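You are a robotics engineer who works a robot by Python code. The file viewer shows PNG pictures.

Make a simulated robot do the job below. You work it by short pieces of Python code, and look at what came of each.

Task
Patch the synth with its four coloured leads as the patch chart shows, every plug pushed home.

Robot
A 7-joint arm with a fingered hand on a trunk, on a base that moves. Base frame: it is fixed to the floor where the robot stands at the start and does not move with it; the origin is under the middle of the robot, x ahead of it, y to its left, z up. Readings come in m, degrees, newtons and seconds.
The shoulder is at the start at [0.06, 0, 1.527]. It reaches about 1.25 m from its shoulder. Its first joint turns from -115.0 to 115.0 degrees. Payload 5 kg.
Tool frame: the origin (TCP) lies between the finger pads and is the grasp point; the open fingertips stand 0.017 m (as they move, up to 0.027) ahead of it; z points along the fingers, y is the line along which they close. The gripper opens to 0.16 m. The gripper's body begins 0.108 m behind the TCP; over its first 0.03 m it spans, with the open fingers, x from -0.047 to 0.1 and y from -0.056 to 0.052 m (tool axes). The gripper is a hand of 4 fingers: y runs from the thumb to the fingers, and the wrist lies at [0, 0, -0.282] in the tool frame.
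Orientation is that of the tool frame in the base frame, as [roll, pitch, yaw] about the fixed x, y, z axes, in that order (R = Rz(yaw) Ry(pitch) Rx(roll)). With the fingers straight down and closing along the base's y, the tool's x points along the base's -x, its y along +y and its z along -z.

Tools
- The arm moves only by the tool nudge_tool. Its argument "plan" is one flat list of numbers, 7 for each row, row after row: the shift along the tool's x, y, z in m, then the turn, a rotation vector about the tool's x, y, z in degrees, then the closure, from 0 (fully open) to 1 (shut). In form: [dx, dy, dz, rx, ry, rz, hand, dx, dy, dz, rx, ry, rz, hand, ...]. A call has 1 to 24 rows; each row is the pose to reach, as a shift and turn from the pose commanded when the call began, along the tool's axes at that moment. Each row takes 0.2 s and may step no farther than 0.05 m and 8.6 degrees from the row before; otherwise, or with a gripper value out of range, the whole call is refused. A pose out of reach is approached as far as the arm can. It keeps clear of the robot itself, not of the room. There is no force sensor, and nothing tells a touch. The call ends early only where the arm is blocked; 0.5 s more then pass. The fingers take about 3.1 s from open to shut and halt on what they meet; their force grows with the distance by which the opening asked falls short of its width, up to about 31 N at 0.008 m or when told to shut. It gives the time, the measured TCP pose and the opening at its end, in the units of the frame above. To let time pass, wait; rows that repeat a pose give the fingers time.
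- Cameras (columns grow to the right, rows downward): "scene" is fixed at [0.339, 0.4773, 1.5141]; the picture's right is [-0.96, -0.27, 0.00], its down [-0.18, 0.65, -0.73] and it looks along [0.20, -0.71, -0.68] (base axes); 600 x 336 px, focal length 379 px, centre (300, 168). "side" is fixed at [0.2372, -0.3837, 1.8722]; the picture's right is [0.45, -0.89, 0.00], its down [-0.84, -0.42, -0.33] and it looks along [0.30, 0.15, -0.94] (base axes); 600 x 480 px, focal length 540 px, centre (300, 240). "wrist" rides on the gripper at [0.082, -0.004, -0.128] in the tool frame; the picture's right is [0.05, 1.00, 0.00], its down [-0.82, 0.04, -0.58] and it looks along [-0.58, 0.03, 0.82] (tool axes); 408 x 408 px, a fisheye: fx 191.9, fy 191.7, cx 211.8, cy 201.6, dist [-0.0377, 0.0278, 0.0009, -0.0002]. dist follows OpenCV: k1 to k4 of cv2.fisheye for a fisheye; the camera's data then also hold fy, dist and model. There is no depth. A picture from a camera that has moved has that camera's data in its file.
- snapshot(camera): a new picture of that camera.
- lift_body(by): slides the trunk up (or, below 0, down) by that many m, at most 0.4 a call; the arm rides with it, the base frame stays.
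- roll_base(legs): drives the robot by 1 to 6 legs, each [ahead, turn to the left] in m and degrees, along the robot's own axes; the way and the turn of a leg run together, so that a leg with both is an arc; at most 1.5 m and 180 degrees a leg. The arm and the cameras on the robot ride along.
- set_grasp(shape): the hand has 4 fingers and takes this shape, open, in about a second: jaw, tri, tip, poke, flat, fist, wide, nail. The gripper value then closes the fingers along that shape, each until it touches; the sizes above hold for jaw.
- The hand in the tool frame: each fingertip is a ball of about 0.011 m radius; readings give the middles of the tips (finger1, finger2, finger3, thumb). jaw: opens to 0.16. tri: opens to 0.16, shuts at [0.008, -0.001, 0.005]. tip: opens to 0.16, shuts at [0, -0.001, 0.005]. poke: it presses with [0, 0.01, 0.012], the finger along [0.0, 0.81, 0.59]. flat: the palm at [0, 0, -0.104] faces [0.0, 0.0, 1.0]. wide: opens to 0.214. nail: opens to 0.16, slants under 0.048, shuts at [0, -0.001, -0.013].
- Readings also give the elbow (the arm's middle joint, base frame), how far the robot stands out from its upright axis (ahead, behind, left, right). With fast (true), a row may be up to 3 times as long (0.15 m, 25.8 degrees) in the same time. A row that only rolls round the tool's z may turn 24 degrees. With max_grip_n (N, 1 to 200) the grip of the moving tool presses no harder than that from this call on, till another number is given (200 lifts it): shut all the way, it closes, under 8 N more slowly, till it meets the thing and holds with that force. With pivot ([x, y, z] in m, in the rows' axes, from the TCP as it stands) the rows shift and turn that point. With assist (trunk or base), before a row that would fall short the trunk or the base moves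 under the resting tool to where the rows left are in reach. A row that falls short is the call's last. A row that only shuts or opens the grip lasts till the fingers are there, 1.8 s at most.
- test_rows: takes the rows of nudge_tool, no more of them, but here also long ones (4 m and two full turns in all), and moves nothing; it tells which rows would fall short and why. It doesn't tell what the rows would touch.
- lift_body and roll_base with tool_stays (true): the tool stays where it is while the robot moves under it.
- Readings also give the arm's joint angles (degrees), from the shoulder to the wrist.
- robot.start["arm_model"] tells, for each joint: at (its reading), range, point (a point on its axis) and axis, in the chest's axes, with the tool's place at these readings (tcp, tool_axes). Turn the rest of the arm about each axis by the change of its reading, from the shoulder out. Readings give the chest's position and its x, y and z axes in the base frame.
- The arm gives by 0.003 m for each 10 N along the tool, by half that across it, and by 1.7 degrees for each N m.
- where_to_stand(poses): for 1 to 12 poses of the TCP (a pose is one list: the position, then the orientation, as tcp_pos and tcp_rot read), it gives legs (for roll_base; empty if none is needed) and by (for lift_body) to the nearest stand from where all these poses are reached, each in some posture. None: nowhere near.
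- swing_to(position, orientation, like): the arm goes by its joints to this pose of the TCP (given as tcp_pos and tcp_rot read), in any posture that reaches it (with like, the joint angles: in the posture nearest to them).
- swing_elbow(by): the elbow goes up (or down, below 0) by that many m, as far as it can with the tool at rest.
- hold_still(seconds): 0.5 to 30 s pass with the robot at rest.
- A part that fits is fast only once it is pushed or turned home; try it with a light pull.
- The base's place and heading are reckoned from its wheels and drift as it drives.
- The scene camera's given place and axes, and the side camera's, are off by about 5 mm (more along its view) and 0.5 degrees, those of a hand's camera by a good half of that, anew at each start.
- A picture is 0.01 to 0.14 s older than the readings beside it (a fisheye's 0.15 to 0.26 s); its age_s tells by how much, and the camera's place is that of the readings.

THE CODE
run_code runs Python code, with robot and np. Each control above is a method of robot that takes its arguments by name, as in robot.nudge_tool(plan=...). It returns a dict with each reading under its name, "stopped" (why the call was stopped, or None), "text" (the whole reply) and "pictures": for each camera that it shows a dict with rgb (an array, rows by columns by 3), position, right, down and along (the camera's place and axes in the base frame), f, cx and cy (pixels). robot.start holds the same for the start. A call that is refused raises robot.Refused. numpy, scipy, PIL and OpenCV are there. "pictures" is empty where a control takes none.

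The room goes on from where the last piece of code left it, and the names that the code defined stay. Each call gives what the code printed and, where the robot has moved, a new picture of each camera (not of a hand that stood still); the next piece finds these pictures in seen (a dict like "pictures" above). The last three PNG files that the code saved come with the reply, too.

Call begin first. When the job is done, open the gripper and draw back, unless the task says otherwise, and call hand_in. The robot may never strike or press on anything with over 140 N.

Request:
begin()

```text
The code runs in /workdir/runs/start0.
t: 0.0
tcp_pos: [0.302, -0.67, 1.0954]
tcp_rot: [-180.0, 0.0, 180.0]
gripper_width: 0.16
shape: jaw
fingertips: [[0.0301, 0.0898, 0.0067], [0.0004, 0.0897, 0.0066], [-0.0297, 0.0903, 0.0068], [0.0005, -0.0919, 0.0042]]
joint angles: [91.4, 63.0, 30.7, 92.4, -47.1, 38.4, -126.1]
elbow: [0.0724, -0.46, 1.7202]
trunk travel left (down, up): [-0.882, 0.108]
robot x, y, heading: [-0.0044, 0.0011, 0.0]
stands out: [0.372, 0.31, 0.35, 0.778]
chest position: [-0.0001, 0.0003, 1.5274]
chest axes: [[1.0, 0.0, 0.0], [0.0, 1.0, 0.0003], [0.0, -0.0003, 1.0]]
at 0 s; pictures: scene, wrist, side
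```

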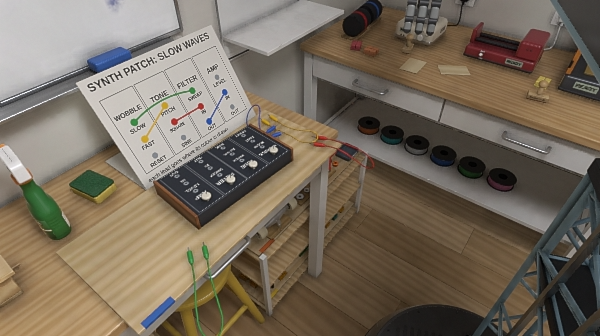

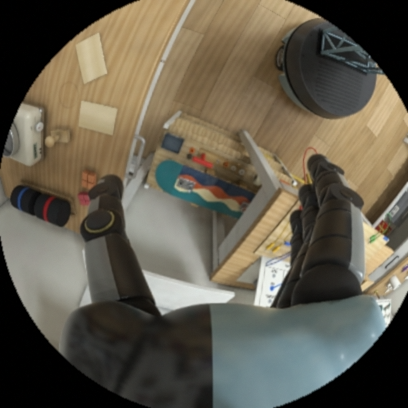

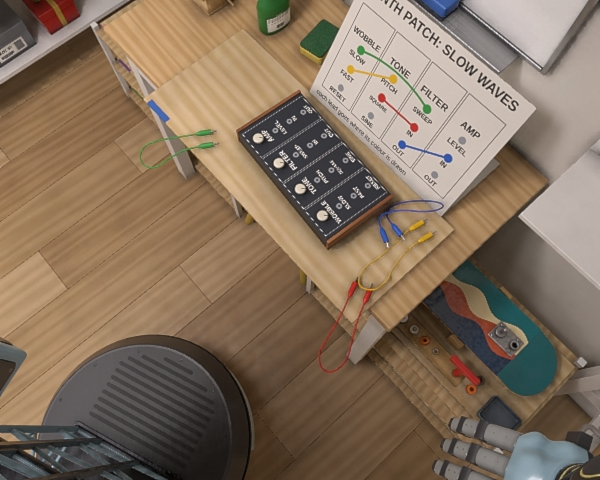

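```python
import numpy as np, cv2
from PIL import Image
print({k:v for k,v in robot.start.items() if k not in('pictures','text')})
for k,p in robot.start['pictures'].items():
    print(k,{a:b for a,b in p.items() if a!='rgb'})
def crop(p,x0,y0,x1,y1,s,name):
    im=p['rgb'] if isinstance(p,dict) else p
    Image.fromarray(im[y0:y1,x0:x1]).resize((int((x1-x0)*s),int((y1-y0)*s)),Image.LANCZOS).save(name)
P=robot.start['pictures']
crop(P['side'],220,0,550,260,4,'a.png')
crop(P['scene'],70,20,380,240,4,'b.png')
crop(P['side'],290,170,470,390,5,'c.png')
```

```text
{'stopped': None, 't': 0.0, 'tcp_pos': [0.302, -0.67, 1.0954], 'tcp_rot': [-180.0, 0.0, 180.0], 'gripper_width': 0.16, 'shape': 'jaw', 'fingertips': [[0.0301, 0.0898, 0.0067], [0.0004, 0.0897, 0.0066], [-0.0297, 0.0903, 0.0068], [0.0005, -0.0919, 0.0042]], 'joint angles': [91.4, 63.0, 30.7, 92.4, -47.1, 38.4, -126.1], 'elbow': [0.0724, -0.46, 1.7202], 'trunk travel left (down, up)': [-0.882, 0.108], 'robot x, y, heading': [-0.0044, 0.0011, 0.0], 'stands out': [0.372, 0.31, 0.35, 0.778], 'chest position': [-0.0001, 0.0003, 1.5274], 'chest axes': [[1.0, 0.0, 0.0], [0.0, 1.0, 0.0003], [0.0, -0.0003, 1.0]], 'arm_model': {'at': [91.36, 62.98, 30.69, 92.37, -47.14, 38.36, -126.09], 'range': [[-112.0, 112.0], [-18.0, 155.0], [-147.0, 147.0], [2.0, 147.0], [-164.0, 164.0], [-115.0, 115.0], [-172.0, 172.0]], 'point': [[0.06, 0.0004, -0.0999], [0.06, 0.0004, 0.0001], [0.0568, -0.133, 0.0681], [0.0711, -0.4616, 0.1939], [0.145, -0.5546, 0.0965], [0.3021, -0.6692, -0.1492], [0.3021, -0.6692, -0.2192]], 'axis': [[0.0, -0.0003, -1.0], [0.9997, -0.0237, 0.0], [-0.0212, -0.8905, 0.4545], [0.8652, 0.2115, 0.4546], [0.5014, -0.3657, -0.7841], [0.5888, 0.8083, -0.0004], [-0.0003, -0.0003, -1.0]], 'slides': [False, False, False, False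, False, False, False], 'tcp': [0.302, -0.6693, -0.431], 'tool_axes': [[-1.0, -0.0003, 0.0003], [-0.0003, 1.0, -0.0003], [-0.0003, -0.0003, -1.0]]}}
scene {'position': array([0.339 , 0.4773, 1.5141]), 'right': array([-0.9635, -0.2676,  0.    ]), 'down': array([-0.1815,  0.6536, -0.7348]), 'along': array([ 0.1966, -0.708 , -0.6783]), 'f': 379.2, 'cx': 300.0, 'cy': 168.0, 'age_s': 0.068}
wrist {'position': array([ 0.2193, -0.6741,  1.2244]), 'right': array([-5.100e-02,  9.987e-01,  1.000e-04]), 'down': array([0.8166, 0.0417, 0.5757]), 'along': array([ 0.5749,  0.0295, -0.8177]), 'f': 191.9, 'cx': 211.8, 'cy': 201.6, 'fy': 191.7, 'dist': array([-0.0377,  0.0278,  0.0009, -0.0002]), 'model': 'fisheye', 'age_s': 0.202}
side {'position': array([ 0.2372, -0.3837,  1.8722]), 'right': array([ 0.4497, -0.8932,  0.    ]), 'down': array([-0.8428, -0.4243, -0.3312]), 'along': array([ 0.2958,  0.1489, -0.9436]), 'f': 540.5, 'cx': 300.0, 'cy': 240.0, 'age_s': 0.093}
at 0 s; pictures: a.png, b.png, c.png
```

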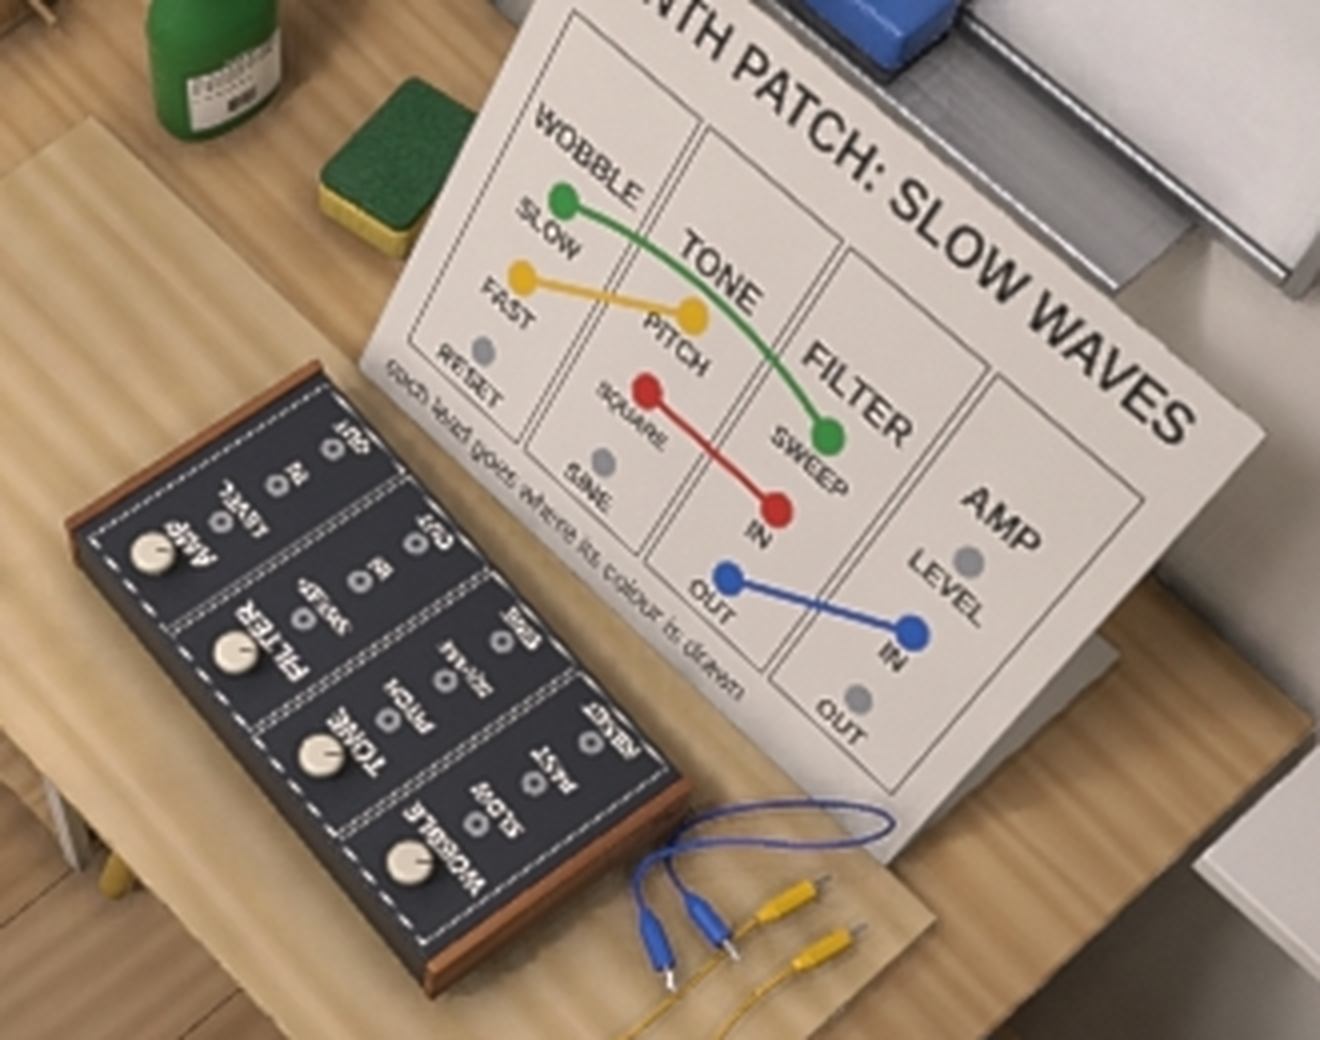

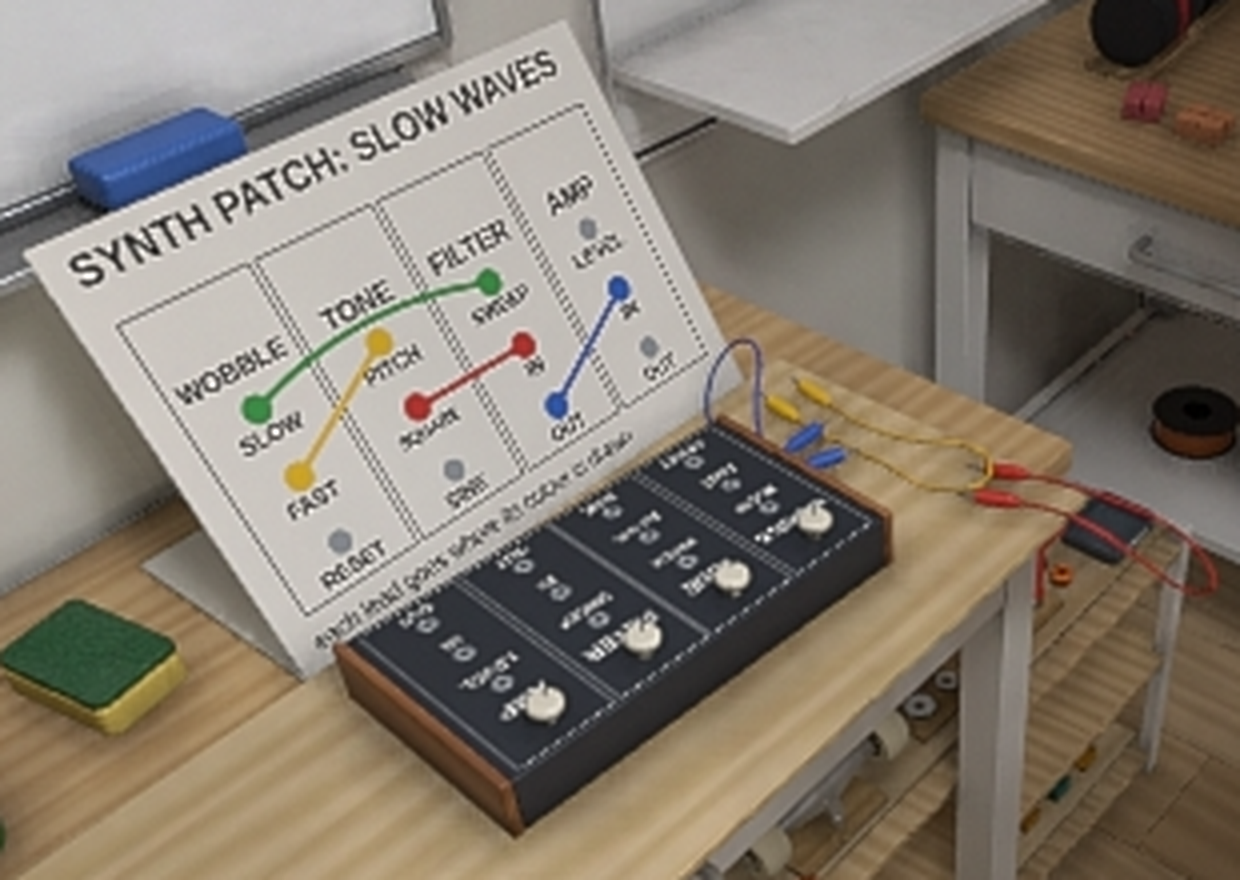

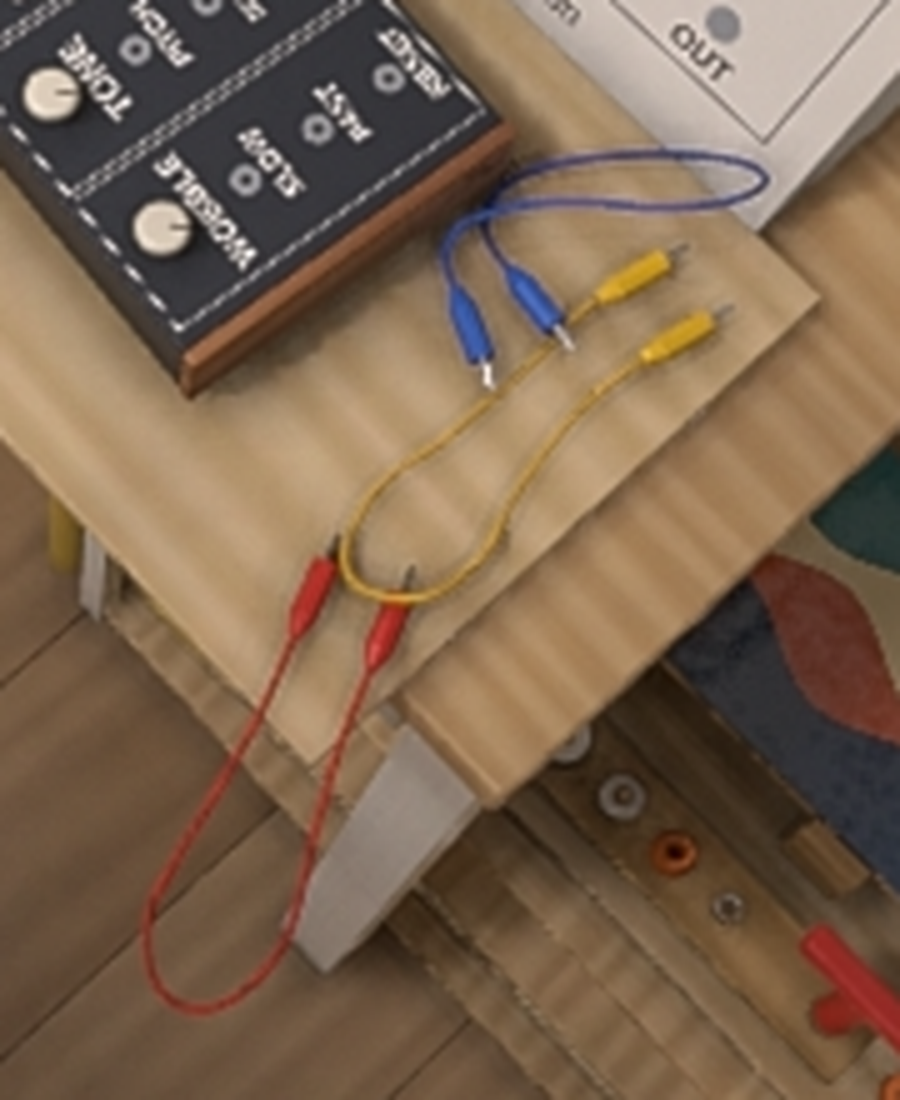

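```python
from scipy.spatial.transform import Rotation as Rot
np.set_printoptions(precision=4,suppress=True,linewidth=150)
def camR(p):
    M=np.array([p['right'],p['down'],p['along']],float)
    u,s,vt=np.linalg.svd(M); return u@vt
def ray(p,u,v):
    M=camR(p)
    if p.get('model')=='fisheye':
        x=(u-p['cx'])/p['f']; y=(v-p['cy'])/p['fy']; td=np.hypot(x,y); k=p['dist']; th=td
        for i in range(20):
            f=th*(1+k[0]*th**2+k[1]*th**4+k[2]*th**6+k[3]*th**8)-td
            th-=f/(1+3*k[0]*th**2+5*k[1]*th**4+7*k[2]*th**6+9*k[3]*th**8)
        d=np.array([np.sin(th)*x/max(td,1e-9),np.sin(th)*y/max(td,1e-9),np.cos(th)])
    else:
        d=np.array([(u-p['cx'])/p['f'],(v-p['cy'])/p['f'],1]); d/=np.linalg.norm(d)
    return np.array(p['position'],float),M.T@d
def proj(p,X):
    X=np.asarray(X,float); c=(X-p['position'])@camR(p).T
    if p.get('model')=='fisheye':
        r=np.hypot(c[...,0],c[...,1]); th=np.arctan2(r,c[...,2]); k=p['dist']
        td=th*(1+k[0]*th**2+k[1]*th**4+k[2]*th**6+k[3]*th**8); r=np.maximum(r,1e-12)
        return np.stack([p['cx']+p['f']*td*c[...,0]/r,p['cy']+p['fy']*td*c[...,1]/r],-1)
    return np.stack([p['cx']+p['f']*c[...,0]/c[...,2],p['cy']+p['f']*c[...,1]/c[...,2]],-1)
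def tri(obs):
    A=np.zeros((3,3));b=np.zeros(3)
    for p,uv in obs:
        o,d=ray(p,*uv); Q=np.eye(3)-np.outer(d,d); A+=Q;b+=Q@o
    X=np.linalg.solve(A,b)
    return X,[float(np.linalg.norm(proj(p,X)-uv)) for p,uv in obs]
def onz(p,uv,z):
    o,d=ray(p,*uv); return o+d*(z-o[2])/d[2]
sa=lambda x,y:(220+x/4-.5,y/4-.5)
sb=lambda x,y:(70+x/4-.5,20+y/4-.5)
sc=lambda x,y:(290+x/5-.5,170+y/5-.5)
pts={'SLOW':(sa(477,824),sb(769,507)),'FAST':(sa(534,782),sb(730,484)),'RESET':(sa(591,741),sb(694,462)),
'PITCH':(sa(388,720),sb(686,561)),'SQUARE':(sa(445,680),sb(648,537)),'SINE':(sa(502,641),sb(612,512)),
'SWEEP':(sa(302,619),sb(598,619)),'FIN':(sa(359,580),sb(560,592)),'FOUT':(sa(416,543),sb(523,565)),
'LEVEL':(sa(221,521),sb(502,683)),'AIN':(sa(277,484),sb(464,652)),'AOUT':(sa(333,447),sb(428,623)),
'knobW':(sa(409,861),sb(815,518)),'knobA':(sa(153,552),sb(545,703)),
'chartTR':(sa(1265,434),sb(566,20)),'chartBL':(sa(360,365),sb(303,678)),'chartBR':(sa(888,862),sb(745,385)),
'synFL':(sa(68,522),sb(512,786)),'synFLb':(sa(75,562),sb(518,835)),
'y1':(sc(635,277),sb(783,408)),'y2':(sc(680,337),sb(814,391)),'b1':(sc(470,327),sb(828,459)),'b2':(sc(537,300),sb(805,436)),
'r1':(sc(312,596),sb(996,498)),'r2':(sc(388,632),sb(1012,471)),'g1':((205,132.5),(190,256)),'g2':((207,145.5),(205,252)),
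'boardc':(sa(935,917),sb(777,360)),'bloop':(sc(765,182),sb(745,340))}
J0={}
for k,(a,b) in pts.items():
    X,e=tri([(P['side'],a),(P['scene'],b)]); J0[k]=X; print(k,X,np.round(e,2))
```

```text
SLOW [ 0.6536 -0.2611  0.861 ] [1.01 0.76]
FAST [ 0.6877 -0.2772  0.8612] [0.94 0.7 ]
RESET [ 0.7213 -0.2938  0.8613] [1.13 0.83]
PITCH [ 0.6865 -0.1951  0.8602] [0.67 0.53]
SQUARE [ 0.7205 -0.2114  0.8597] [0.77 0.61]
SINE [ 0.7539 -0.2284  0.8604] [0.81 0.63]
SWEEP [ 0.7187 -0.1291  0.8605] [0.64 0.54]
FIN [ 0.7526 -0.1456  0.8606] [0.73 0.61]
FOUT [ 0.7866 -0.1627  0.8606] [0.55 0.45]
LEVEL [ 0.7518 -0.0636  0.8594] [0.78 0.7 ]
AIN [ 0.7853 -0.0803  0.8605] [0.63 0.56]
AOUT [ 0.819 -0.097  0.861] [0.67 0.59]
knobW [ 0.6137 -0.2414  0.8762] [1.21 0.92]
knobA [ 0.7122 -0.0447  0.8729] [0.91 0.83]
chartTR [ 0.8839 -0.511   1.0714] [0.51 0.31]
chartBL [ 0.9049 -0.0721  0.8119] [0.1  0.09]
chartBR [ 0.7502 -0.4584  0.8114] [1.8  1.19]
synFL [0.7112 0.008  0.8608] [1.9  1.82]
synFLb [0.7135 0.0097 0.8172] [1.01 0.97]
y1 [ 0.7018 -0.4194  0.8242] [1.06 0.71]
y2 [ 0.6853 -0.4461  0.8251] [1.03 0.68]
b1 [ 0.6492 -0.3672  0.8247] [1.67 1.16]
b2 [ 0.6729 -0.3871  0.8264] [1.18 0.81]
r1 [ 0.5178 -0.3568  0.8236] [1.34 0.92]
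r2 [ 0.5156 -0.3899  0.8247] [2.38 1.6 ]
g1 [0.6968 0.0845 0.8182] [0.82 0.85]
g2 [0.6713 0.0652 0.8161] [0.88 0.89]
boardc [ 0.7324 -0.4914  0.816 ] [0.85 0.54]
bloop [ 0.7437 -0.4494  0.8616] [2.49 1.63]
at 0 s; pictures: none, as the robot has not moved
```

```python
import time,pickle
S={'p':np.array(robot.start['tcp_pos'],float),'R':Rot.from_euler('xyz',robot.start['tcp_rot'],degrees=True).as_matrix(),'g':0.0,'last':robot.start}
def meas(r=None):
    r=r or S['last']
    return np.array(r['tcp_pos'],float),Rot.from_euler('xyz',r['tcp_rot'],degrees=True).as_matrix()
def eul(R): return Rot.from_matrix(R).as_euler('xyz',degrees=True)
def rep(r,full=False):
    S['last']=r
    p,R=meas(r)
    print('t',r['t'],'stop',r['stopped'],'p',p,'rot',r['tcp_rot'],'w',r['gripper_width'],'dp_mm',np.round((p-S['p'])*1000,1),'dR',np.round(Rot.from_matrix(R@S['R'].T).as_rotvec(degrees=True),2))
    if full: print('  tips',r['fingertips'],'\n  q',r['joint angles'],'elbow',r['elbow'],'chest',r['chest position'],'base',r['robot x, y, heading'])
def rows_to(p0,R0,g0,wps,step,ang):
    out=[];pa,Ra,ga=p0,R0,g0
    for (p,R,g) in wps:
        p=pa if p is None else np.asarray(p,float); R=Ra if R is None else R; g=ga if g is None else g
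        rv=Rot.from_matrix(Ra.T@R).as_rotvec()
        n=max(1,int(np.ceil(np.linalg.norm(p-pa)/step-1e-9)),int(np.ceil(np.degrees(np.linalg.norm(rv))/ang-1e-9)))
        for i in range(1,n+1):
            s=i/n; out.append((pa+(p-pa)*s,Ra@Rot.from_rotvec(rv*s).as_matrix(),g))
        pa,Ra,ga=p,R,g
    return out
def flat(rows,p0,R0):
    pl=[]
    for p,R,g in rows: pl+=list(R0.T@(p-p0))+list(Rot.from_matrix(R0.T@R).as_rotvec(degrees=True))+[g]
    return [float(x) for x in pl]
def path(wps,step=0.03,ang=6,quiet=False,full=False,**kw):
    rows=rows_to(S['p'],S['R'],S['g'],wps,step,ang)
    while rows:
        ch,rows=rows[:24],rows[24:]
        r=robot.nudge_tool(plan=flat(ch,S['p'],S['R']),**kw)
        S['p'],S['R'],S['g']=ch[-1]; S['last']=r
        if r['stopped']:
            print('STOPPED',r['text']); rep(r,True); S['p'],S['R']=meas(r); return r
    if not quiet: rep(r,full)
    return r
def go(p=None,R=None,g=None,**kw): return path([(p,R,g)],**kw)
def test(wps):
    rows=[(np.asarray(p,float),R,S['g']) for p,R in wps]
    r=robot.test_rows(plan=flat(rows,S['p'],S['R'])); print(r['text']); return r
def snap(c): return robot.snapshot(camera=c)['pictures'][c]
ims=[]
for sh in ['tip','tri','nail']:
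    r=robot.set_grasp(shape=sh); S['g']=0; print(sh,r['fingertips'],r['gripper_width'])
    row=[]
    for g in [0.6,0.8,0.9,1.0]:
        r=go(g=g,quiet=True); r=robot.hold_still(seconds=0.6); print(g,r['fingertips'],r['gripper_width'])
        if g in(0.8,1.0): row.append(snap('wrist')['rgb'])
    ims.append(np.vstack(row))
Image.fromarray(np.hstack(ims)).save('a.png')
print(r['text'])
```

```text
tip [[0.0293, 0.1239, -0.0139], [0.0004, 0.0897, 0.0066], [-0.0307, 0.1238, -0.0142], [0.0008, -0.0931, 0.0038]] 0.16
0.6 [[0.0305, 0.1207, -0.0099], [0.0005, 0.0429, 0.0058], [-0.0295, 0.1199, -0.0098], [0.0001, -0.0449, 0.0036]] 0.0639
0.8 [[0.0301, 0.124, -0.015], [0.0001, 0.026, 0.0057], [-0.03, 0.124, -0.0153], [0.0004, -0.0289, 0.0044]] 0.033
0.9 [[0.0298, 0.1244, -0.0154], [0.0003, 0.0182, 0.0056], [-0.0307, 0.1241, -0.0153], [-0.0006, -0.0207, 0.0042]] 0.0161
1.0 [[0.03, 0.1058, 0.0002], [0.0001, 0.0071, 0.0053], [-0.0294, 0.1047, -0.0007], [-0.0001, -0.0092, 0.0025]] 0.0001
tri [[0.0298, 0.091, 0.006], [-0.0007, 0.0868, 0.0088], [-0.0288, 0.1253, -0.0152], [0.0, -0.0838, 0.0081]] 0.1599
0.6 [[0.031, 0.0414, 0.0067], [0.0003, 0.0421, 0.0057], [-0.0299, 0.1233, -0.0127], [-0.001, -0.0452, 0.0038]] 0.0643
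0.8 [[0.03, 0.0261, 0.0062], [-0.0009, 0.0256, 0.0058], [-0.0296, 0.1216, -0.0124], [0.0, -0.0288, 0.004]] 0.0319
0.9 [[0.0297, 0.0184, 0.0074], [0.0005, 0.0179, 0.0065], [-0.0295, 0.1249, -0.0148], [-0.0012, -0.0207, 0.0042]] 0.0142
1.0 [[0.0297, -0.0064, 0.0003], [0.0005, 0.0101, 0.0067], [-0.03, 0.11, -0.0031], [0.0001, -0.0071, 0.003]] 0.0001
nail [[0.03, 0.121, -0.0116], [0.0002, 0.0872, 0.0071], [-0.0297, 0.1188, -0.0094], [-0.0003, -0.0823, 0.0091]] 0.1594
0.6 [[0.0301, 0.1251, -0.015], [-0.0005, 0.0414, 0.0007], [-0.0296, 0.1245, -0.0143], [-0.0003, -0.044, -0.002]] 0.0636
0.8 [[0.0303, 0.1234, -0.0128], [0.0, 0.0261, -0.0114], [-0.0304, 0.1226, -0.0129], [0.0005, -0.0283, -0.0135]] 0.0321
0.9 [[0.0299, 0.1181, -0.009], [0.0003, 0.0194, -0.012], [-0.03, 0.1214, -0.0107], [-0.0004, -0.0206, -0.014]] 0.0162
1.0 [[0.0299, 0.1071, -0.0002], [-0.0001, 0.0062, -0.0132], [-0.0303, 0.1086, -0.0012], [-0.0003, -0.0102, -0.0147]] 0.0
t: 30.2
tcp_pos: [0.3021, -0.6701, 1.0954]
tcp_rot: [-180.0, 0.0, 180.0]
gripper_width: 0.0
shape: nail
fingertips: [[0.0299, 0.1071, -0.0002], [-0.0001, 0.0062, -0.0132], [-0.0303, 0.1086, -0.0012], [-0.0003, -0.0102, -0.0147]]
joint angles: [91.4, 63.0, 30.7, 92.4, -47.1, 38.4, -126.1]
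elbow: [0.0724, -0.46, 1.7202]
trunk travel left (down, up): [-0.882, 0.108]
robot x, y, heading: [-0.0044, 0.0011, 0.0]
stands out: [0.372, 0.31, 0.35, 0.751]
chest position: [-0.0001, 0.0003, 1.5274]
chest axes: [[1.0, 0.0, 0.0], [0.0, 1.0, 0.0003], [0.0, -0.0003, 1.0]]
at 30 s; pictures: scene, wrist, side, a.png
```

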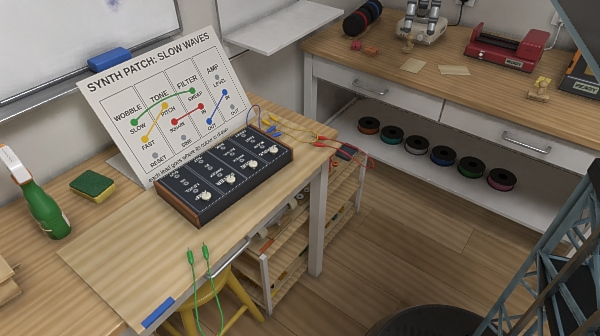

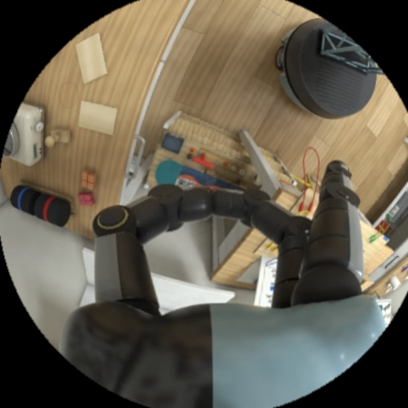

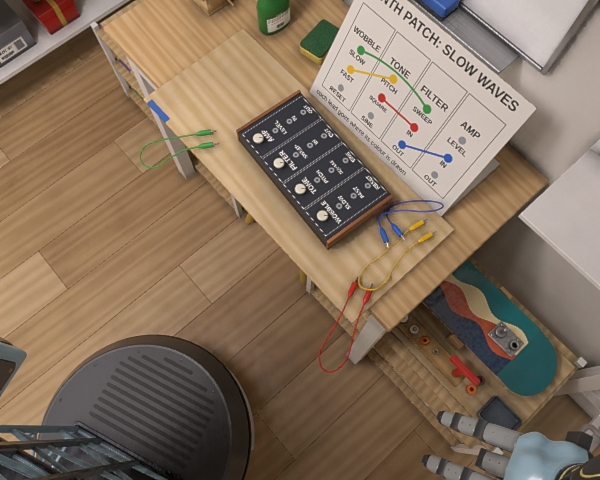

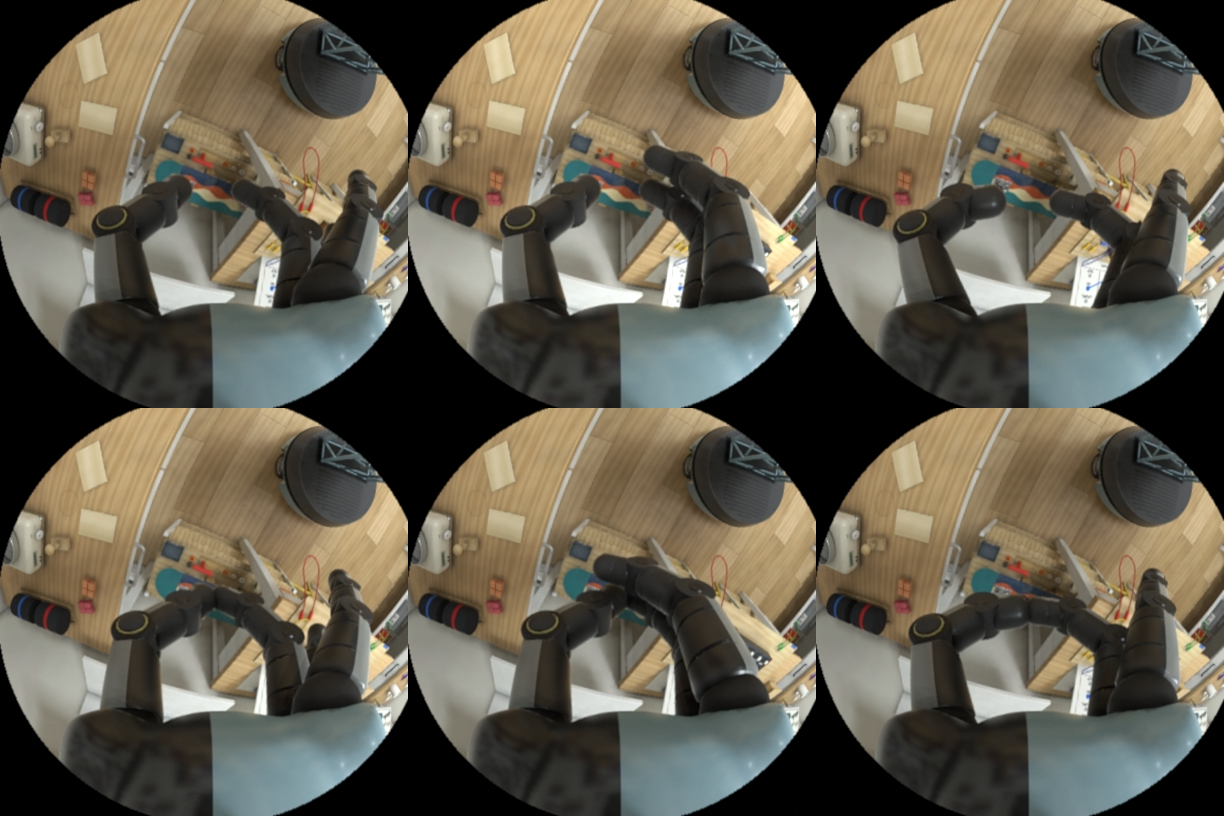

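```python
def toolR(yaw,tilt,roll=0):
    # yaw: heading (camera is on the side opposite to heading); tilt>0: fingers lean to the heading; roll>0 raises the +y (finger) side
    h=np.array([np.cos(np.radians(yaw)),np.sin(np.radians(yaw)),0]); d=np.array([0,0,-1.]); t=np.radians(tilt)
    z=d*np.cos(t)+h*np.sin(t); x=d*np.sin(t)-h*np.cos(t); y=np.cross(z,x)
    R=np.stack([x,y,z],1)
    return Rot.from_rotvec(h*np.radians(roll)).as_matrix()@R
print(eul(toolR(0,0)),toolR(0,0,10)[:,1])
r=robot.set_grasp(shape='tip'); S['g']=0
w=[([0.45,-0.45,1.12],toolR(-13,0)),([0.66,-0.16,1.0],toolR(-26,0))]
test(w)
path([(p,R,0) for p,R in w],step=0.04,full=True)
VIEWS=[]
def view(tag=''):
    robot.hold_still(seconds=0.5)
    r=robot.snapshot(camera='wrist'); p=r['pictures']['wrist']; p=dict(p); p['tcp']=meas(r) if 'tcp_pos' in r else meas(); p['cmd']=(S['p'].copy(),S['R'].copy()); p['tag']=tag
    p['tips']=np.array(r.get('fingertips',S['last']['fingertips'])); VIEWS.append(p); return p
v=view('synth0'); crop(v,0,0,408,408,3,'a.png')
```

```text
[180.   0. 180.] [0.     0.9848 0.1736]
every row is in reach
fingertips at the last pose, as now bent (base frame): [[0.686, -0.037, 1.014], [0.697, -0.083, 0.993], [0.74, -0.063, 1.014], [0.621, -0.239, 0.995]]
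t 35.1 stop None p [ 0.6618 -0.1593  1.0016] rot [-180.0, 0.1, 153.8] w 0.1594 dp_mm [1.8 0.7 1.6] dR [-0.04 -0.09 -0.2 ]
  tips [[0.0302, 0.1249, -0.0149], [-0.0003, 0.0909, 0.0062], [-0.0301, 0.1223, -0.0126], [0.0009, -0.0923, 0.0045]] 
  q [24.1, 63.6, 11.5, 102.6, -36.8, 17.5, -47.2] elbow [0.4871, -0.1816, 1.7092] chest [-0.0005, 0.0008, 1.5274] base [-0.0044, 0.0011, 0.0]
at 36 s; pictures: scene, wrist, side, a.png
```

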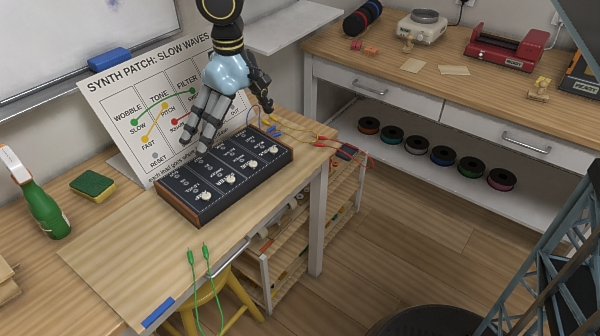

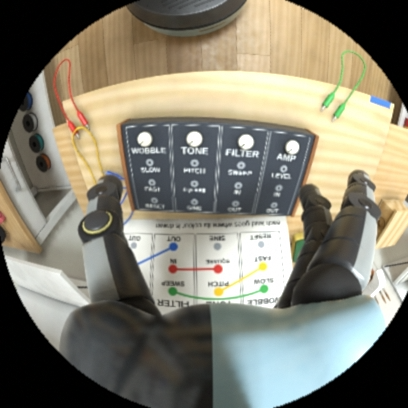

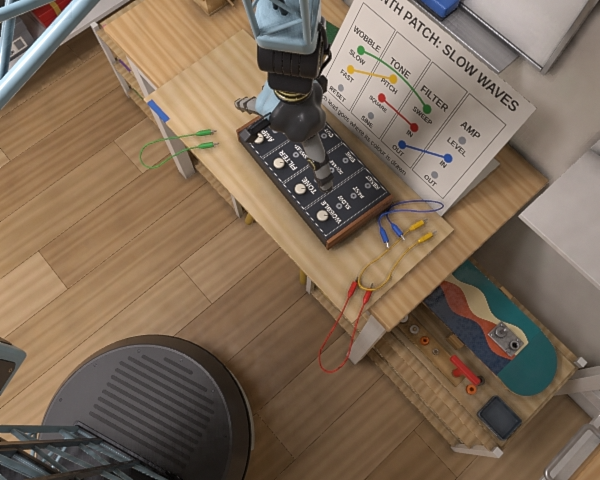

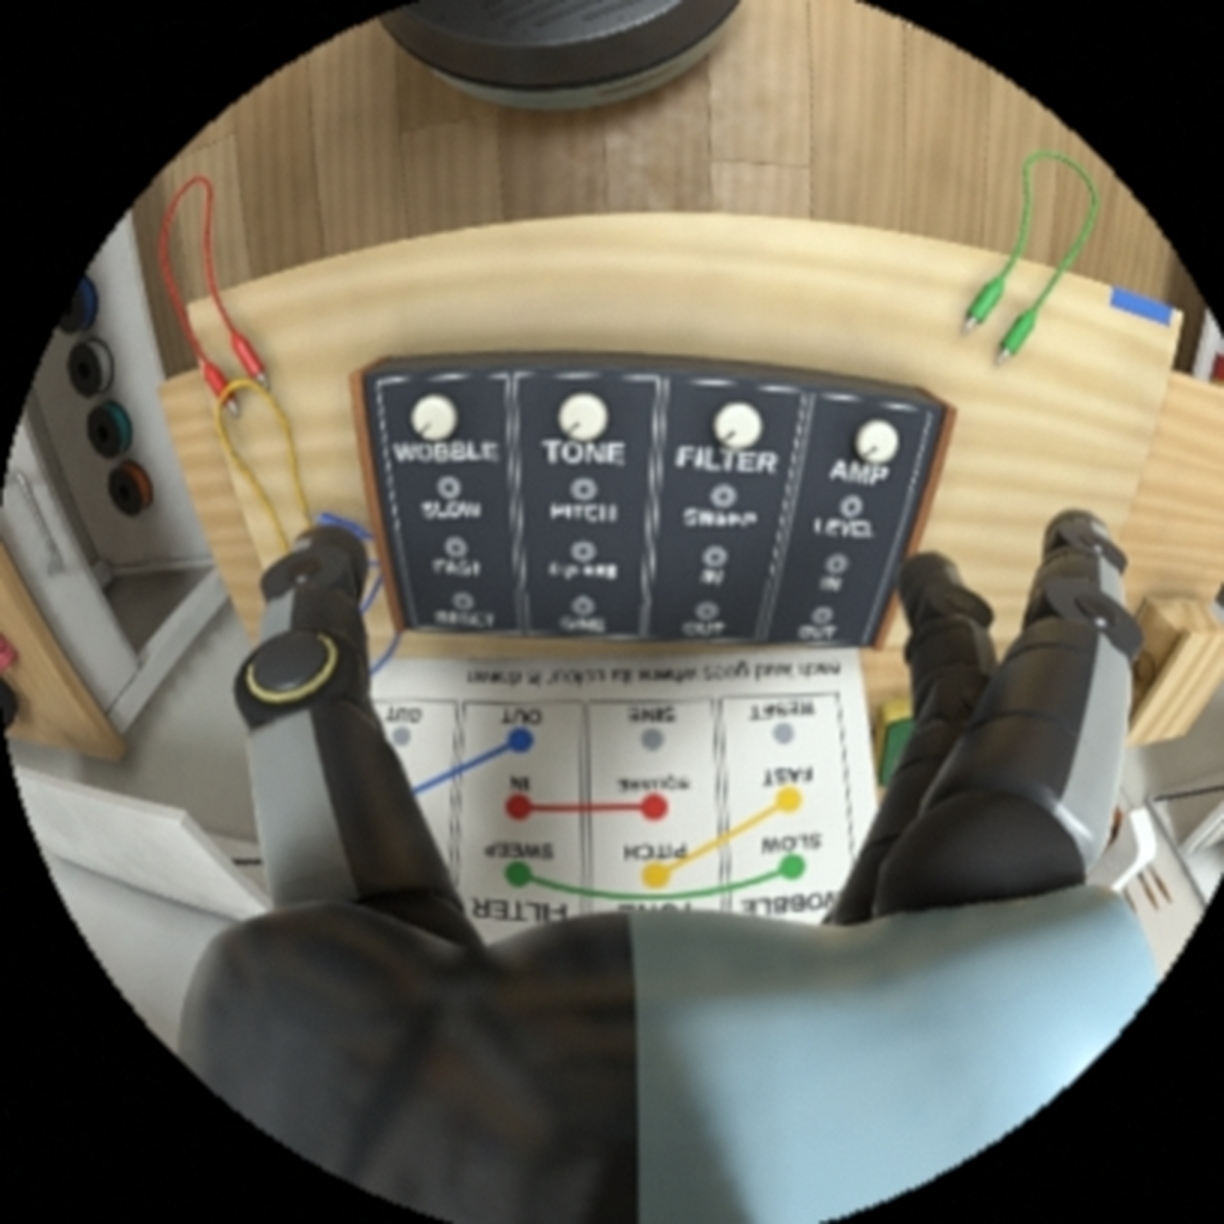

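```python
v=VIEWS[0]; print({k:v[k] for k in v if k not in('rgb',)})
tp,tR=v['tcp']; print(tR.T@(v['position']-tp), camR(v)@tR)
cal=[([0.71,-0.18,0.92],toolR(-26,0)),([0.72,-0.18,0.92],toolR(-26,25)),([0.72,-0.16,0.91],toolR(-26,35)),([0.72,-0.18,0.95],toolR(-66,25)),([0.71,-0.16,0.95],toolR(-100,10)),
([0.68,-0.2,0.97],toolR(-26,10,15)),([0.70,-0.19,0.95],toolR(14,25)),([0.70,-0.19,0.96],toolR(50,10)),([0.70,-0.10,0.93],toolR(-26,20)),([0.66,-0.25,0.95],toolR(-26,20))]
test(cal)
for p,R in cal:
    r=go(p,R); v=view('cal'); print('   ',np.round((v['tcp'][0]-S['p'])*1000,1),np.round(Rot.from_matrix(v['tcp'][1]@S['R'].T).as_rotvec(degrees=True),2))
    if r['stopped']: break
Image.fromarray(np.vstack([np.hstack([VIEWS[1+i*5+j]['rgb'] for j in range(5)]) for i in range(2)])).save('a.png')
```

```text
{'position': array([ 0.5862, -0.1261,  1.128 ]), 'right': array([0.3938, 0.9192, 0.001 ]), 'down': array([ 0.7489, -0.3214,  0.5796]), 'along': array([ 0.5332, -0.2275, -0.8149]), 'f': 191.9, 'cx': 211.8, 'cy': 201.6, 'fy': 191.7, 'dist': array([-0.0377,  0.0278,  0.0009, -0.0002]), 'model': 'fisheye', 'age_s': 0.179, 'tcp': (array([ 0.6618, -0.1593,  1.0016]), array([[-0.8973,  0.4415,  0.0016],
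       [ 0.4415,  0.8973, -0.0008],
       [-0.0017, -0.    , -1.    ]])), 'cmd': (array([ 0.66, -0.16,  1.  ]), array([[-0.8988,  0.4384,  0.    ],
       [ 0.4384,  0.8988,  0.    ],
       [ 0.    ,  0.    , -1.    ]])), 'tag': 'synth0', 'tips': array([[ 0.0302,  0.1249, -0.0149],
       [-0.0003,  0.0909,  0.0062],
       [-0.0301,  0.1223, -0.0126],
       [ 0.0009, -0.0923,  0.0045]])}
[ 0.0823 -0.0036 -0.1265] [[ 0.0525  0.9986 -0.0011]
 [-0.8148  0.0422 -0.5782]
 [-0.5774  0.0313  0.8159]]
every row is in reach
fingertips at the last pose, as now bent (base frame): [[0.685, -0.123, 0.954], [0.702, -0.169, 0.945], [0.735, -0.15, 0.972], [0.62, -0.334, 0.947]]
t 36.8 stop None p [ 0.711 -0.179  0.921] rot [179.9, 0.0, 153.7] w 0.1594 dp_mm [1. 1. 1.] dR [ 0.09 -0.04 -0.3 ]
    [1. 1. 1.] [ 0.09 -0.04 -0.3 ]
t 39.0 stop None p [ 0.7216 -0.1796  0.9188] rot [179.8, 24.9, 154.3] w 0.1594 dp_mm [ 1.6  0.4 -1.2] dR [0.21 0.01 0.38]
    [ 1.6  0.4 -1.2] [0.21 0.01 0.38]
t 40.3 stop None p [ 0.7198 -0.1578  0.9078] rot [180.0, 34.7, 153.8] w 0.1594 dp_mm [-0.2  2.2 -2.2] dR [ 0.13  0.27 -0.2 ]
    [-0.2  2.2 -2.2] [ 0.13  0.27 -0.2 ]
t 42.7 stop None p [ 0.72   -0.1789  0.9501] rot [-180.0, 24.9, 114.1] w 0.1595 dp_mm [0.  1.1 0.1] dR [0.09 0.04 0.1 ]
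    [0.  1.1 0.1] [0.09 0.04 0.1 ]
t 45.1 stop None p [ 0.711  -0.1567  0.9506] rot [-179.9, 10.1, 80.0] w 0.1595 dp_mm [1.  3.3 0.6] dR [-0.08  0.11 -0.02]
    [1.  3.3 0.6] [-0.08  0.11 -0.02]
t 48.7 stop None p [ 0.6795 -0.1998  0.9708] rot [164.9, 9.6, 151.5] w 0.1595 dp_mm [-0.5  0.2  0.8] dR [-0.08  0.11  0.09]
    [-0.5  0.2  0.8] [-0.08  0.11  0.09]
t 51.2 stop None p [ 0.6997 -0.1901  0.9501] rot [-179.8, 24.8, -165.8] w 0.1595 dp_mm [-0.3 -0.1  0.1] dR [-0.22  0.15  0.12]
    [-0.3 -0.1  0.1] [-0.22  0.15  0.12]
t 53.6 stop None p [ 0.6995 -0.1899  0.9616] rot [179.9, 10.2, -129.9] w 0.1595 dp_mm [-0.5  0.1  1.6] dR [ 0.22 -0.05  0.12]
    [-0.5  0.1  1.6] [ 0.22 -0.05  0.12]
t 57.1 stop None p [ 0.7002 -0.0971  0.9308] rot [180.0, 19.7, 153.7] w 0.1595 dp_mm [0.2 2.9 0.8] dR [ 0.13  0.27 -0.3 ]
    [0.2 2.9 0.8] [ 0.13  0.27 -0.3 ]
t 59.5 stop None p [ 0.6595 -0.2504  0.9505] rot [-180.0, 19.8, 154.1] w 0.1595 dp_mm [-0.5 -0.4  0.5] dR [0.09 0.18 0.1 ]
    [-0.5 -0.4  0.5] [0.09 0.18 0.1 ]
at 60 s; pictures: scene, wrist, side
```

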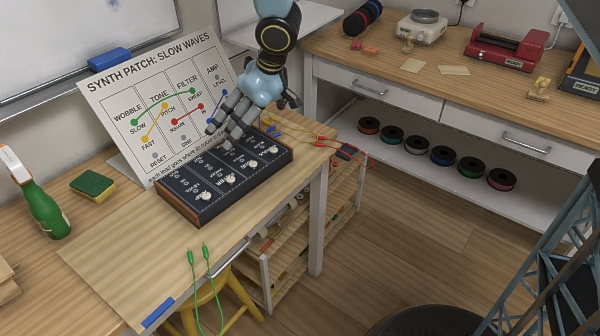

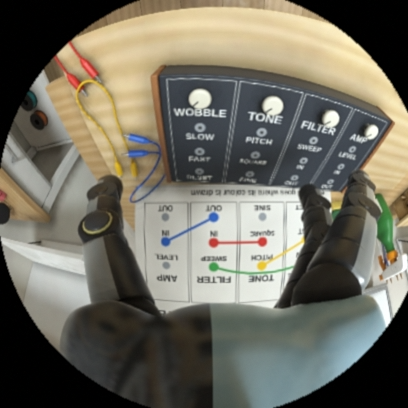

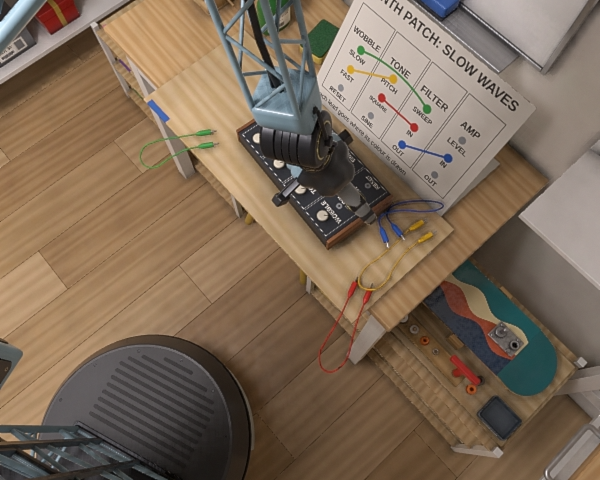

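```python
for v in VIEWS:
    tp,tR=v['tcp']; cp,cR=v['cmd']
    print(np.round(tR.T@(v['position']-tp)*1000,1),np.round(Rot.from_matrix(camR(v)@tR).as_euler('xyz',degrees=True),2),'| cmd',np.round(cR.T@(v['position']-cp)*1000,1),np.round(Rot.from_matrix(camR(v)@cR).as_euler('xyz',degrees=True),2))
def rectify(p,c,e1,e2,w,h,res,interp=cv2.INTER_CUBIC):
    a=(np.arange(int(round(w/res))+1)*res-w/2); b=(np.arange(int(round(h/res))+1)*res-h/2)
    X=np.asarray(c)+a[None,:,None]*np.asarray(e1)+b[:,None,None]*np.asarray(e2)
    uv=proj(p,X).astype(np.float32)
    return cv2.remap(p['rgb'],uv[...,0],uv[...,1],interp)
ya=np.radians(-26.2); EX=np.array([np.cos(ya),np.sin(ya),0]); EY=np.array([-np.sin(ya),np.cos(ya),0]); EZ=np.array([0,0,1.])
names=[['SLOW','FAST','RESET'],['PITCH','SQUARE','SINE'],['SWEEP','FIN','FOUT'],['LEVEL','AIN','AOUT']]
C0=np.mean([J0[n] for c in names for n in c],0); print(C0)
ims=[rectify(v,C0-0.015*EX,EY,EX,0.3,0.15,0.0006) for v in VIEWS]+[rectify(P['side'],C0-0.015*EX,EY,EX,0.3,0.15,0.0006)]
Image.fromarray(np.vstack([np.hstack(ims[i*3:i*3+3]) for i in range(4)])).save('a.png')
```

```text
[  82.3   -3.6 -126.5] [  2.19  35.26 -86.31] | cmd [  81.2   -1.9 -128. ] [  2.05  35.37 -86.55]
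[  81.5   -4.1 -126.9] [  2.15  35.4  -86.24] | cmd [  81.1   -2.5 -127.9] [  2.03  35.41 -86.6 ]
[  83.8   -2.9 -128. ] [  1.74  35.27 -86.63] | cmd [  82.9   -3.  -126.5] [  2.26  35.16 -86.3 ]
[  81.5   -4.5 -128.1] [  2.33  35.43 -86.19] | cmd [  83.    -2.1 -127.3] [  2.1   35.13 -86.4 ]
[  80.1   -5.2 -127.4] [  2.24  35.21 -86.26] | cmd [  80.8   -4.9 -128. ] [  2.35  35.11 -86.16]
[  78.9   -4.4 -127.5] [  2.21  35.05 -86.21] | cmd [  82.4   -3.7 -128.6] [  2.12  35.15 -86.21]
[  81.1   -4.4 -128.4] [  1.83  35.16 -86.61] | cmd [  81.3   -4.1 -129.4] [  1.79  35.07 -86.5 ]
[  82.2   -2.5 -128.2] [  1.89  35.27 -86.63] | cmd [  82.    -2.5 -128.7] [  1.9   35.07 -86.41]
[  81.3   -4.5 -128. ] [  2.13  35.19 -86.38] | cmd [  81.7   -4.5 -129.3] [  2.32  35.39 -86.25]
[  81.    -5.5 -128.2] [  2.39  35.25 -86.13] | cmd [  81.1   -2.2 -129.8] [  2.08  34.96 -86.49]
[  81.6   -4.7 -129.7] [  1.99  35.21 -86.53] | cmd [  81.2   -5.5 -130.5] [  2.09  35.01 -86.42]
[ 0.7364 -0.1788  0.8605]
at 60 s; pictures: a.png
```

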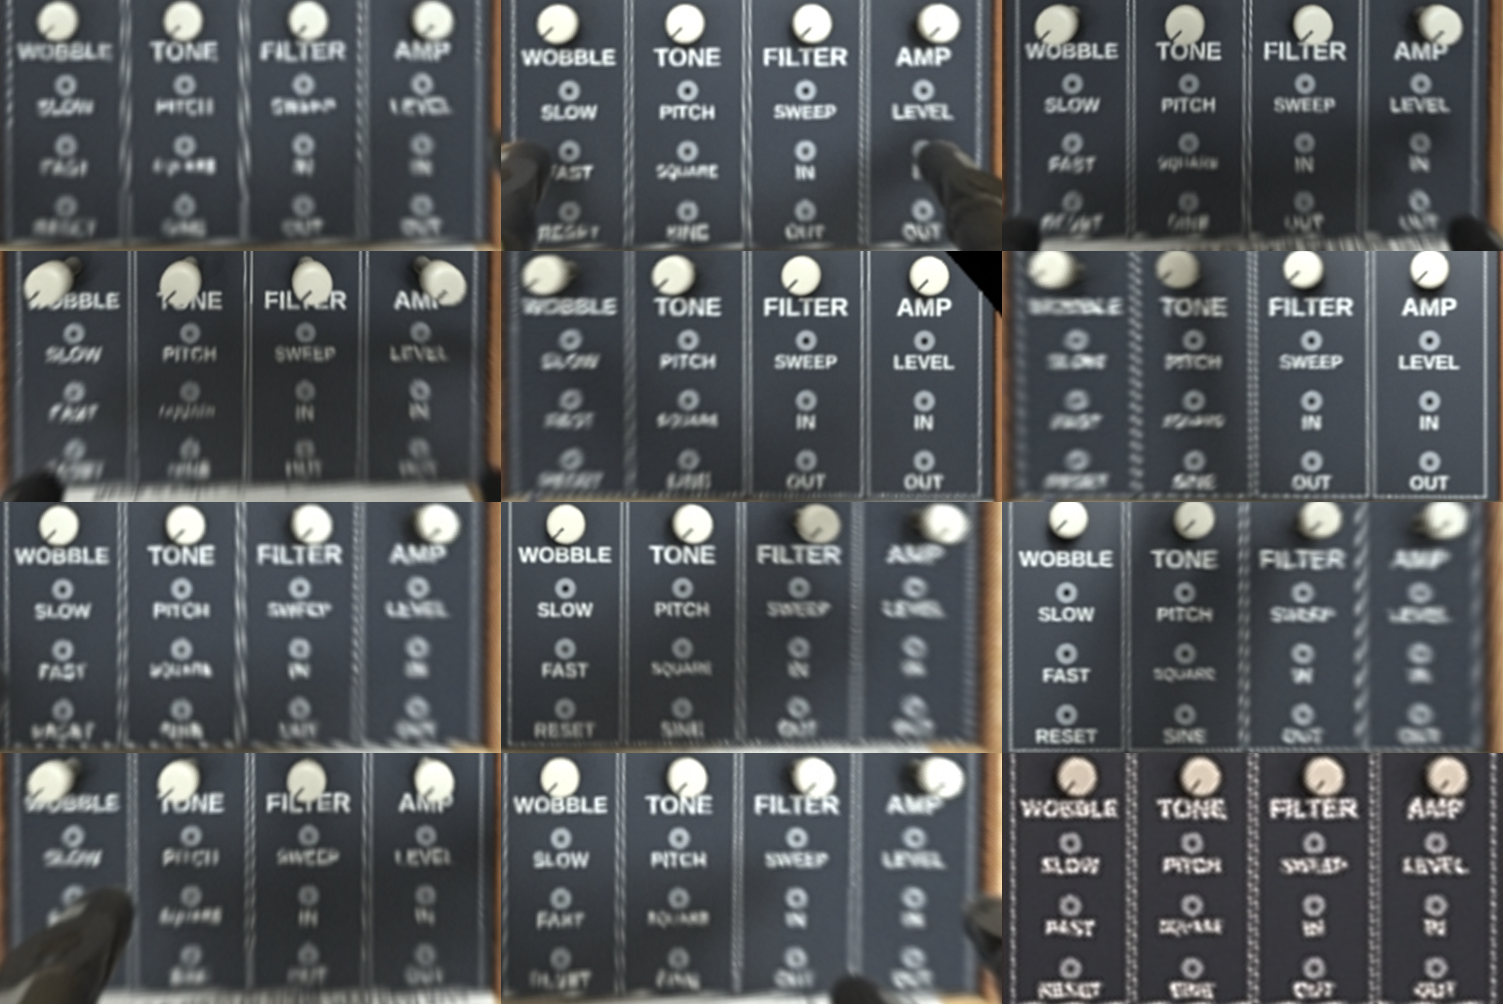

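```python
from scipy.optimize import least_squares
from scipy import ndimage as ndi
def ringtpl(res,ro=0.0058,ri=0.0022,ext=0.0075,blur=0.0009):
    n=int(ext/res); y,x=np.mgrid[-n:n+1,-n:n+1]*res; r=np.hypot(x,y)
    t=((r<ro)&(r>ri)).astype(np.float32); return cv2.GaussianBlur(t,(0,0),blur/res)
def findjack(p,X,search=0.008,res=0.00025):
    w=2*(search+0.0075)
    im=rectify(p,X,EY,EX,w,w,res).astype(np.float32).mean(2)
    t=ringtpl(res); m=cv2.matchTemplate(im,t,cv2.TM_CCOEFF_NORMED)
    iy,ix=np.unravel_index(m.argmax(),m.shape); sc_=m.max()
    if not(0<iy<m.shape[0]-1 and 0<ix<m.shape[1]-1): return None,0
    dx=0.5*(m[iy,ix-1]-m[iy,ix+1])/(m[iy,ix-1]-2*sc_+m[iy,ix+1]); dy=0.5*(m[iy-1,ix]-m[iy+1,ix])/(m[iy-1,ix]-2*sc_+m[iy+1,ix])
    n=t.shape[0]//2
    Y=X+EY*((ix+dx+n)*res-w/2)+EX*((iy+dy+n)*res-w/2)
    return Y,sc_
OBS=[]
for i,v in enumerate(VIEWS):
    s=[]
    for c in range(4):
        for r_ in range(3):
            Y,q=findjack(v,C0+EY*(c-1.5)*0.072+EX*(r_-1)*0.037)
            s.append(q)
            if q>0.75: OBS.append((i,c,r_,proj(v,Y)))
    print(i,np.round(s,2))
def corr(v,x):
    q=dict(v); M=camR(v); M2=Rot.from_rotvec(x[3:6]).as_matrix()@M
    q['position']=v['position']+M.T@x[:3]; q['right'],q['down'],q['along']=M2; return q
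def grid(g,c,r_):
    ex=np.array([np.cos(g[3]),np.sin(g[3]),0]); ey=np.array([-ex[1],ex[0],0])
    return g[:3]+ey*(c-1.5)*g[4]+ex*(r_-1)*g[5]
def fit(mode):
    def vv(v):
        if mode=='cam': return v
        tp,tR=v[mode]; q=dict(v); q['position']=tp+tR@np.array([0.082,-0.004,-0.128]); M=Rot.from_euler('xyz',[2.1,35.25,-86.35],degrees=True).as_matrix()@tR.T
        q['right'],q['down'],q['along']=M; return q
    V=[vv(v) for v in VIEWS]
    def res(x):
        Q=[corr(v,x[:6]) for v in V]
        return np.concatenate([proj(Q[i],grid(x[6:],c,r_))-uv for i,c,r_,uv in OBS])
    s=least_squares(res,np.r_[np.zeros(6),C0,ya,0.072,0.037],loss='soft_l1',f_scale=0.5,x_scale=0.001)
    e=res(s.x).reshape(-1,2); print(mode,s.x,np.degrees(s.x[9]),'rms',np.sqrt((e**2).mean()))
    print(np.round([e[[o[0]==i for o in OBS]].mean(0) for i in range(len(V))],2).T)
    return s.x
for m in['tcp','cmd','cam']: xs=fit(m)
```

```text
0 [0.96 0.95 0.92 0.97 0.96 0.92 0.96 0.94 0.93 0.95 0.94 0.9 ]
1 [0.97 0.94 0.94 0.97 0.98 0.97 0.98 0.98 0.96 0.97 0.51 0.95]
2 [0.98 0.97 0.91 0.99 0.97 0.94 0.99 0.97 0.93 0.98 0.95 0.92]
3 [0.97 0.93 0.84 0.98 0.94 0.   0.97 0.95 0.   0.93 0.93 0.  ]
4 [0.95 0.94 0.9  0.98 0.96 0.95 0.97 0.98 0.97 0.97 0.98 0.98]
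5 [0.94 0.92 0.91 0.97 0.97 0.97 0.97 0.97 0.98 0.96 0.97 0.98]
6 [0.97 0.97 0.94 0.97 0.97 0.94 0.97 0.96 0.93 0.96 0.94 0.  ]
7 [0.97 0.98 0.97 0.98 0.98 0.96 0.97 0.96 0.93 0.   0.   0.  ]
8 [0.96 0.96 0.96 0.96 0.97 0.98 0.96 0.96 0.96 0.93 0.91 0.92]
9 [0.94 0.7  0.   0.96 0.93 0.87 0.97 0.94 0.87 0.96 0.93 0.9 ]
10 [0.98 0.97 0.93 0.97 0.96 0.94 0.   0.   0.   0.   0.   0.  ]
tcp [-0.0004 -0.0024 -0.0034  0.01   -0.0034 -0.0029  0.7378 -0.1817  0.8527 -0.4587  0.0743  0.0382] -26.27973999456133 rms 0.5078938280299559
[[ 0.61 -0.11  0.39 -0.07  0.18 -0.15 -0.66  0.2  -0.81  0.18 -0.07]
 [-0.22 -0.67 -0.82  0.6  -0.25  0.93  0.17  0.14 -0.15  0.36  0.5 ]]
cmd [-0.0011 -0.0016 -0.0035  0.017  -0.0055 -0.0025  0.7362 -0.1827  0.8583 -0.4569  0.0728  0.0375] -26.17668683417466 rms 0.3908432610658772
[[ 0.51  0.08  0.69  0.25 -0.33 -0.17 -0.42 -0.37 -0.15 -0.06  0.07]
 [ 0.45 -0.41 -0.01 -0.11 -0.01  0.04 -0.27  0.   -0.31  0.44  0.67]]
cam [-0.0012 -0.0036 -0.0042  0.0106 -0.0041 -0.0069  0.737  -0.1821  0.852  -0.4616  0.0744  0.0382] -26.44773170497584 rms 0.4305484357147007
[[ 0.03 -0.2   0.1  -0.34  0.39 -0.25 -0.05 -0.43  0.08  0.44  0.29]
 [ 0.35 -0.86  0.8  -0.12 -0.8   0.38  0.1   0.43 -0.29 -0.15 -0.1 ]]
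at 60 s; pictures: none, as the robot has not moved
```

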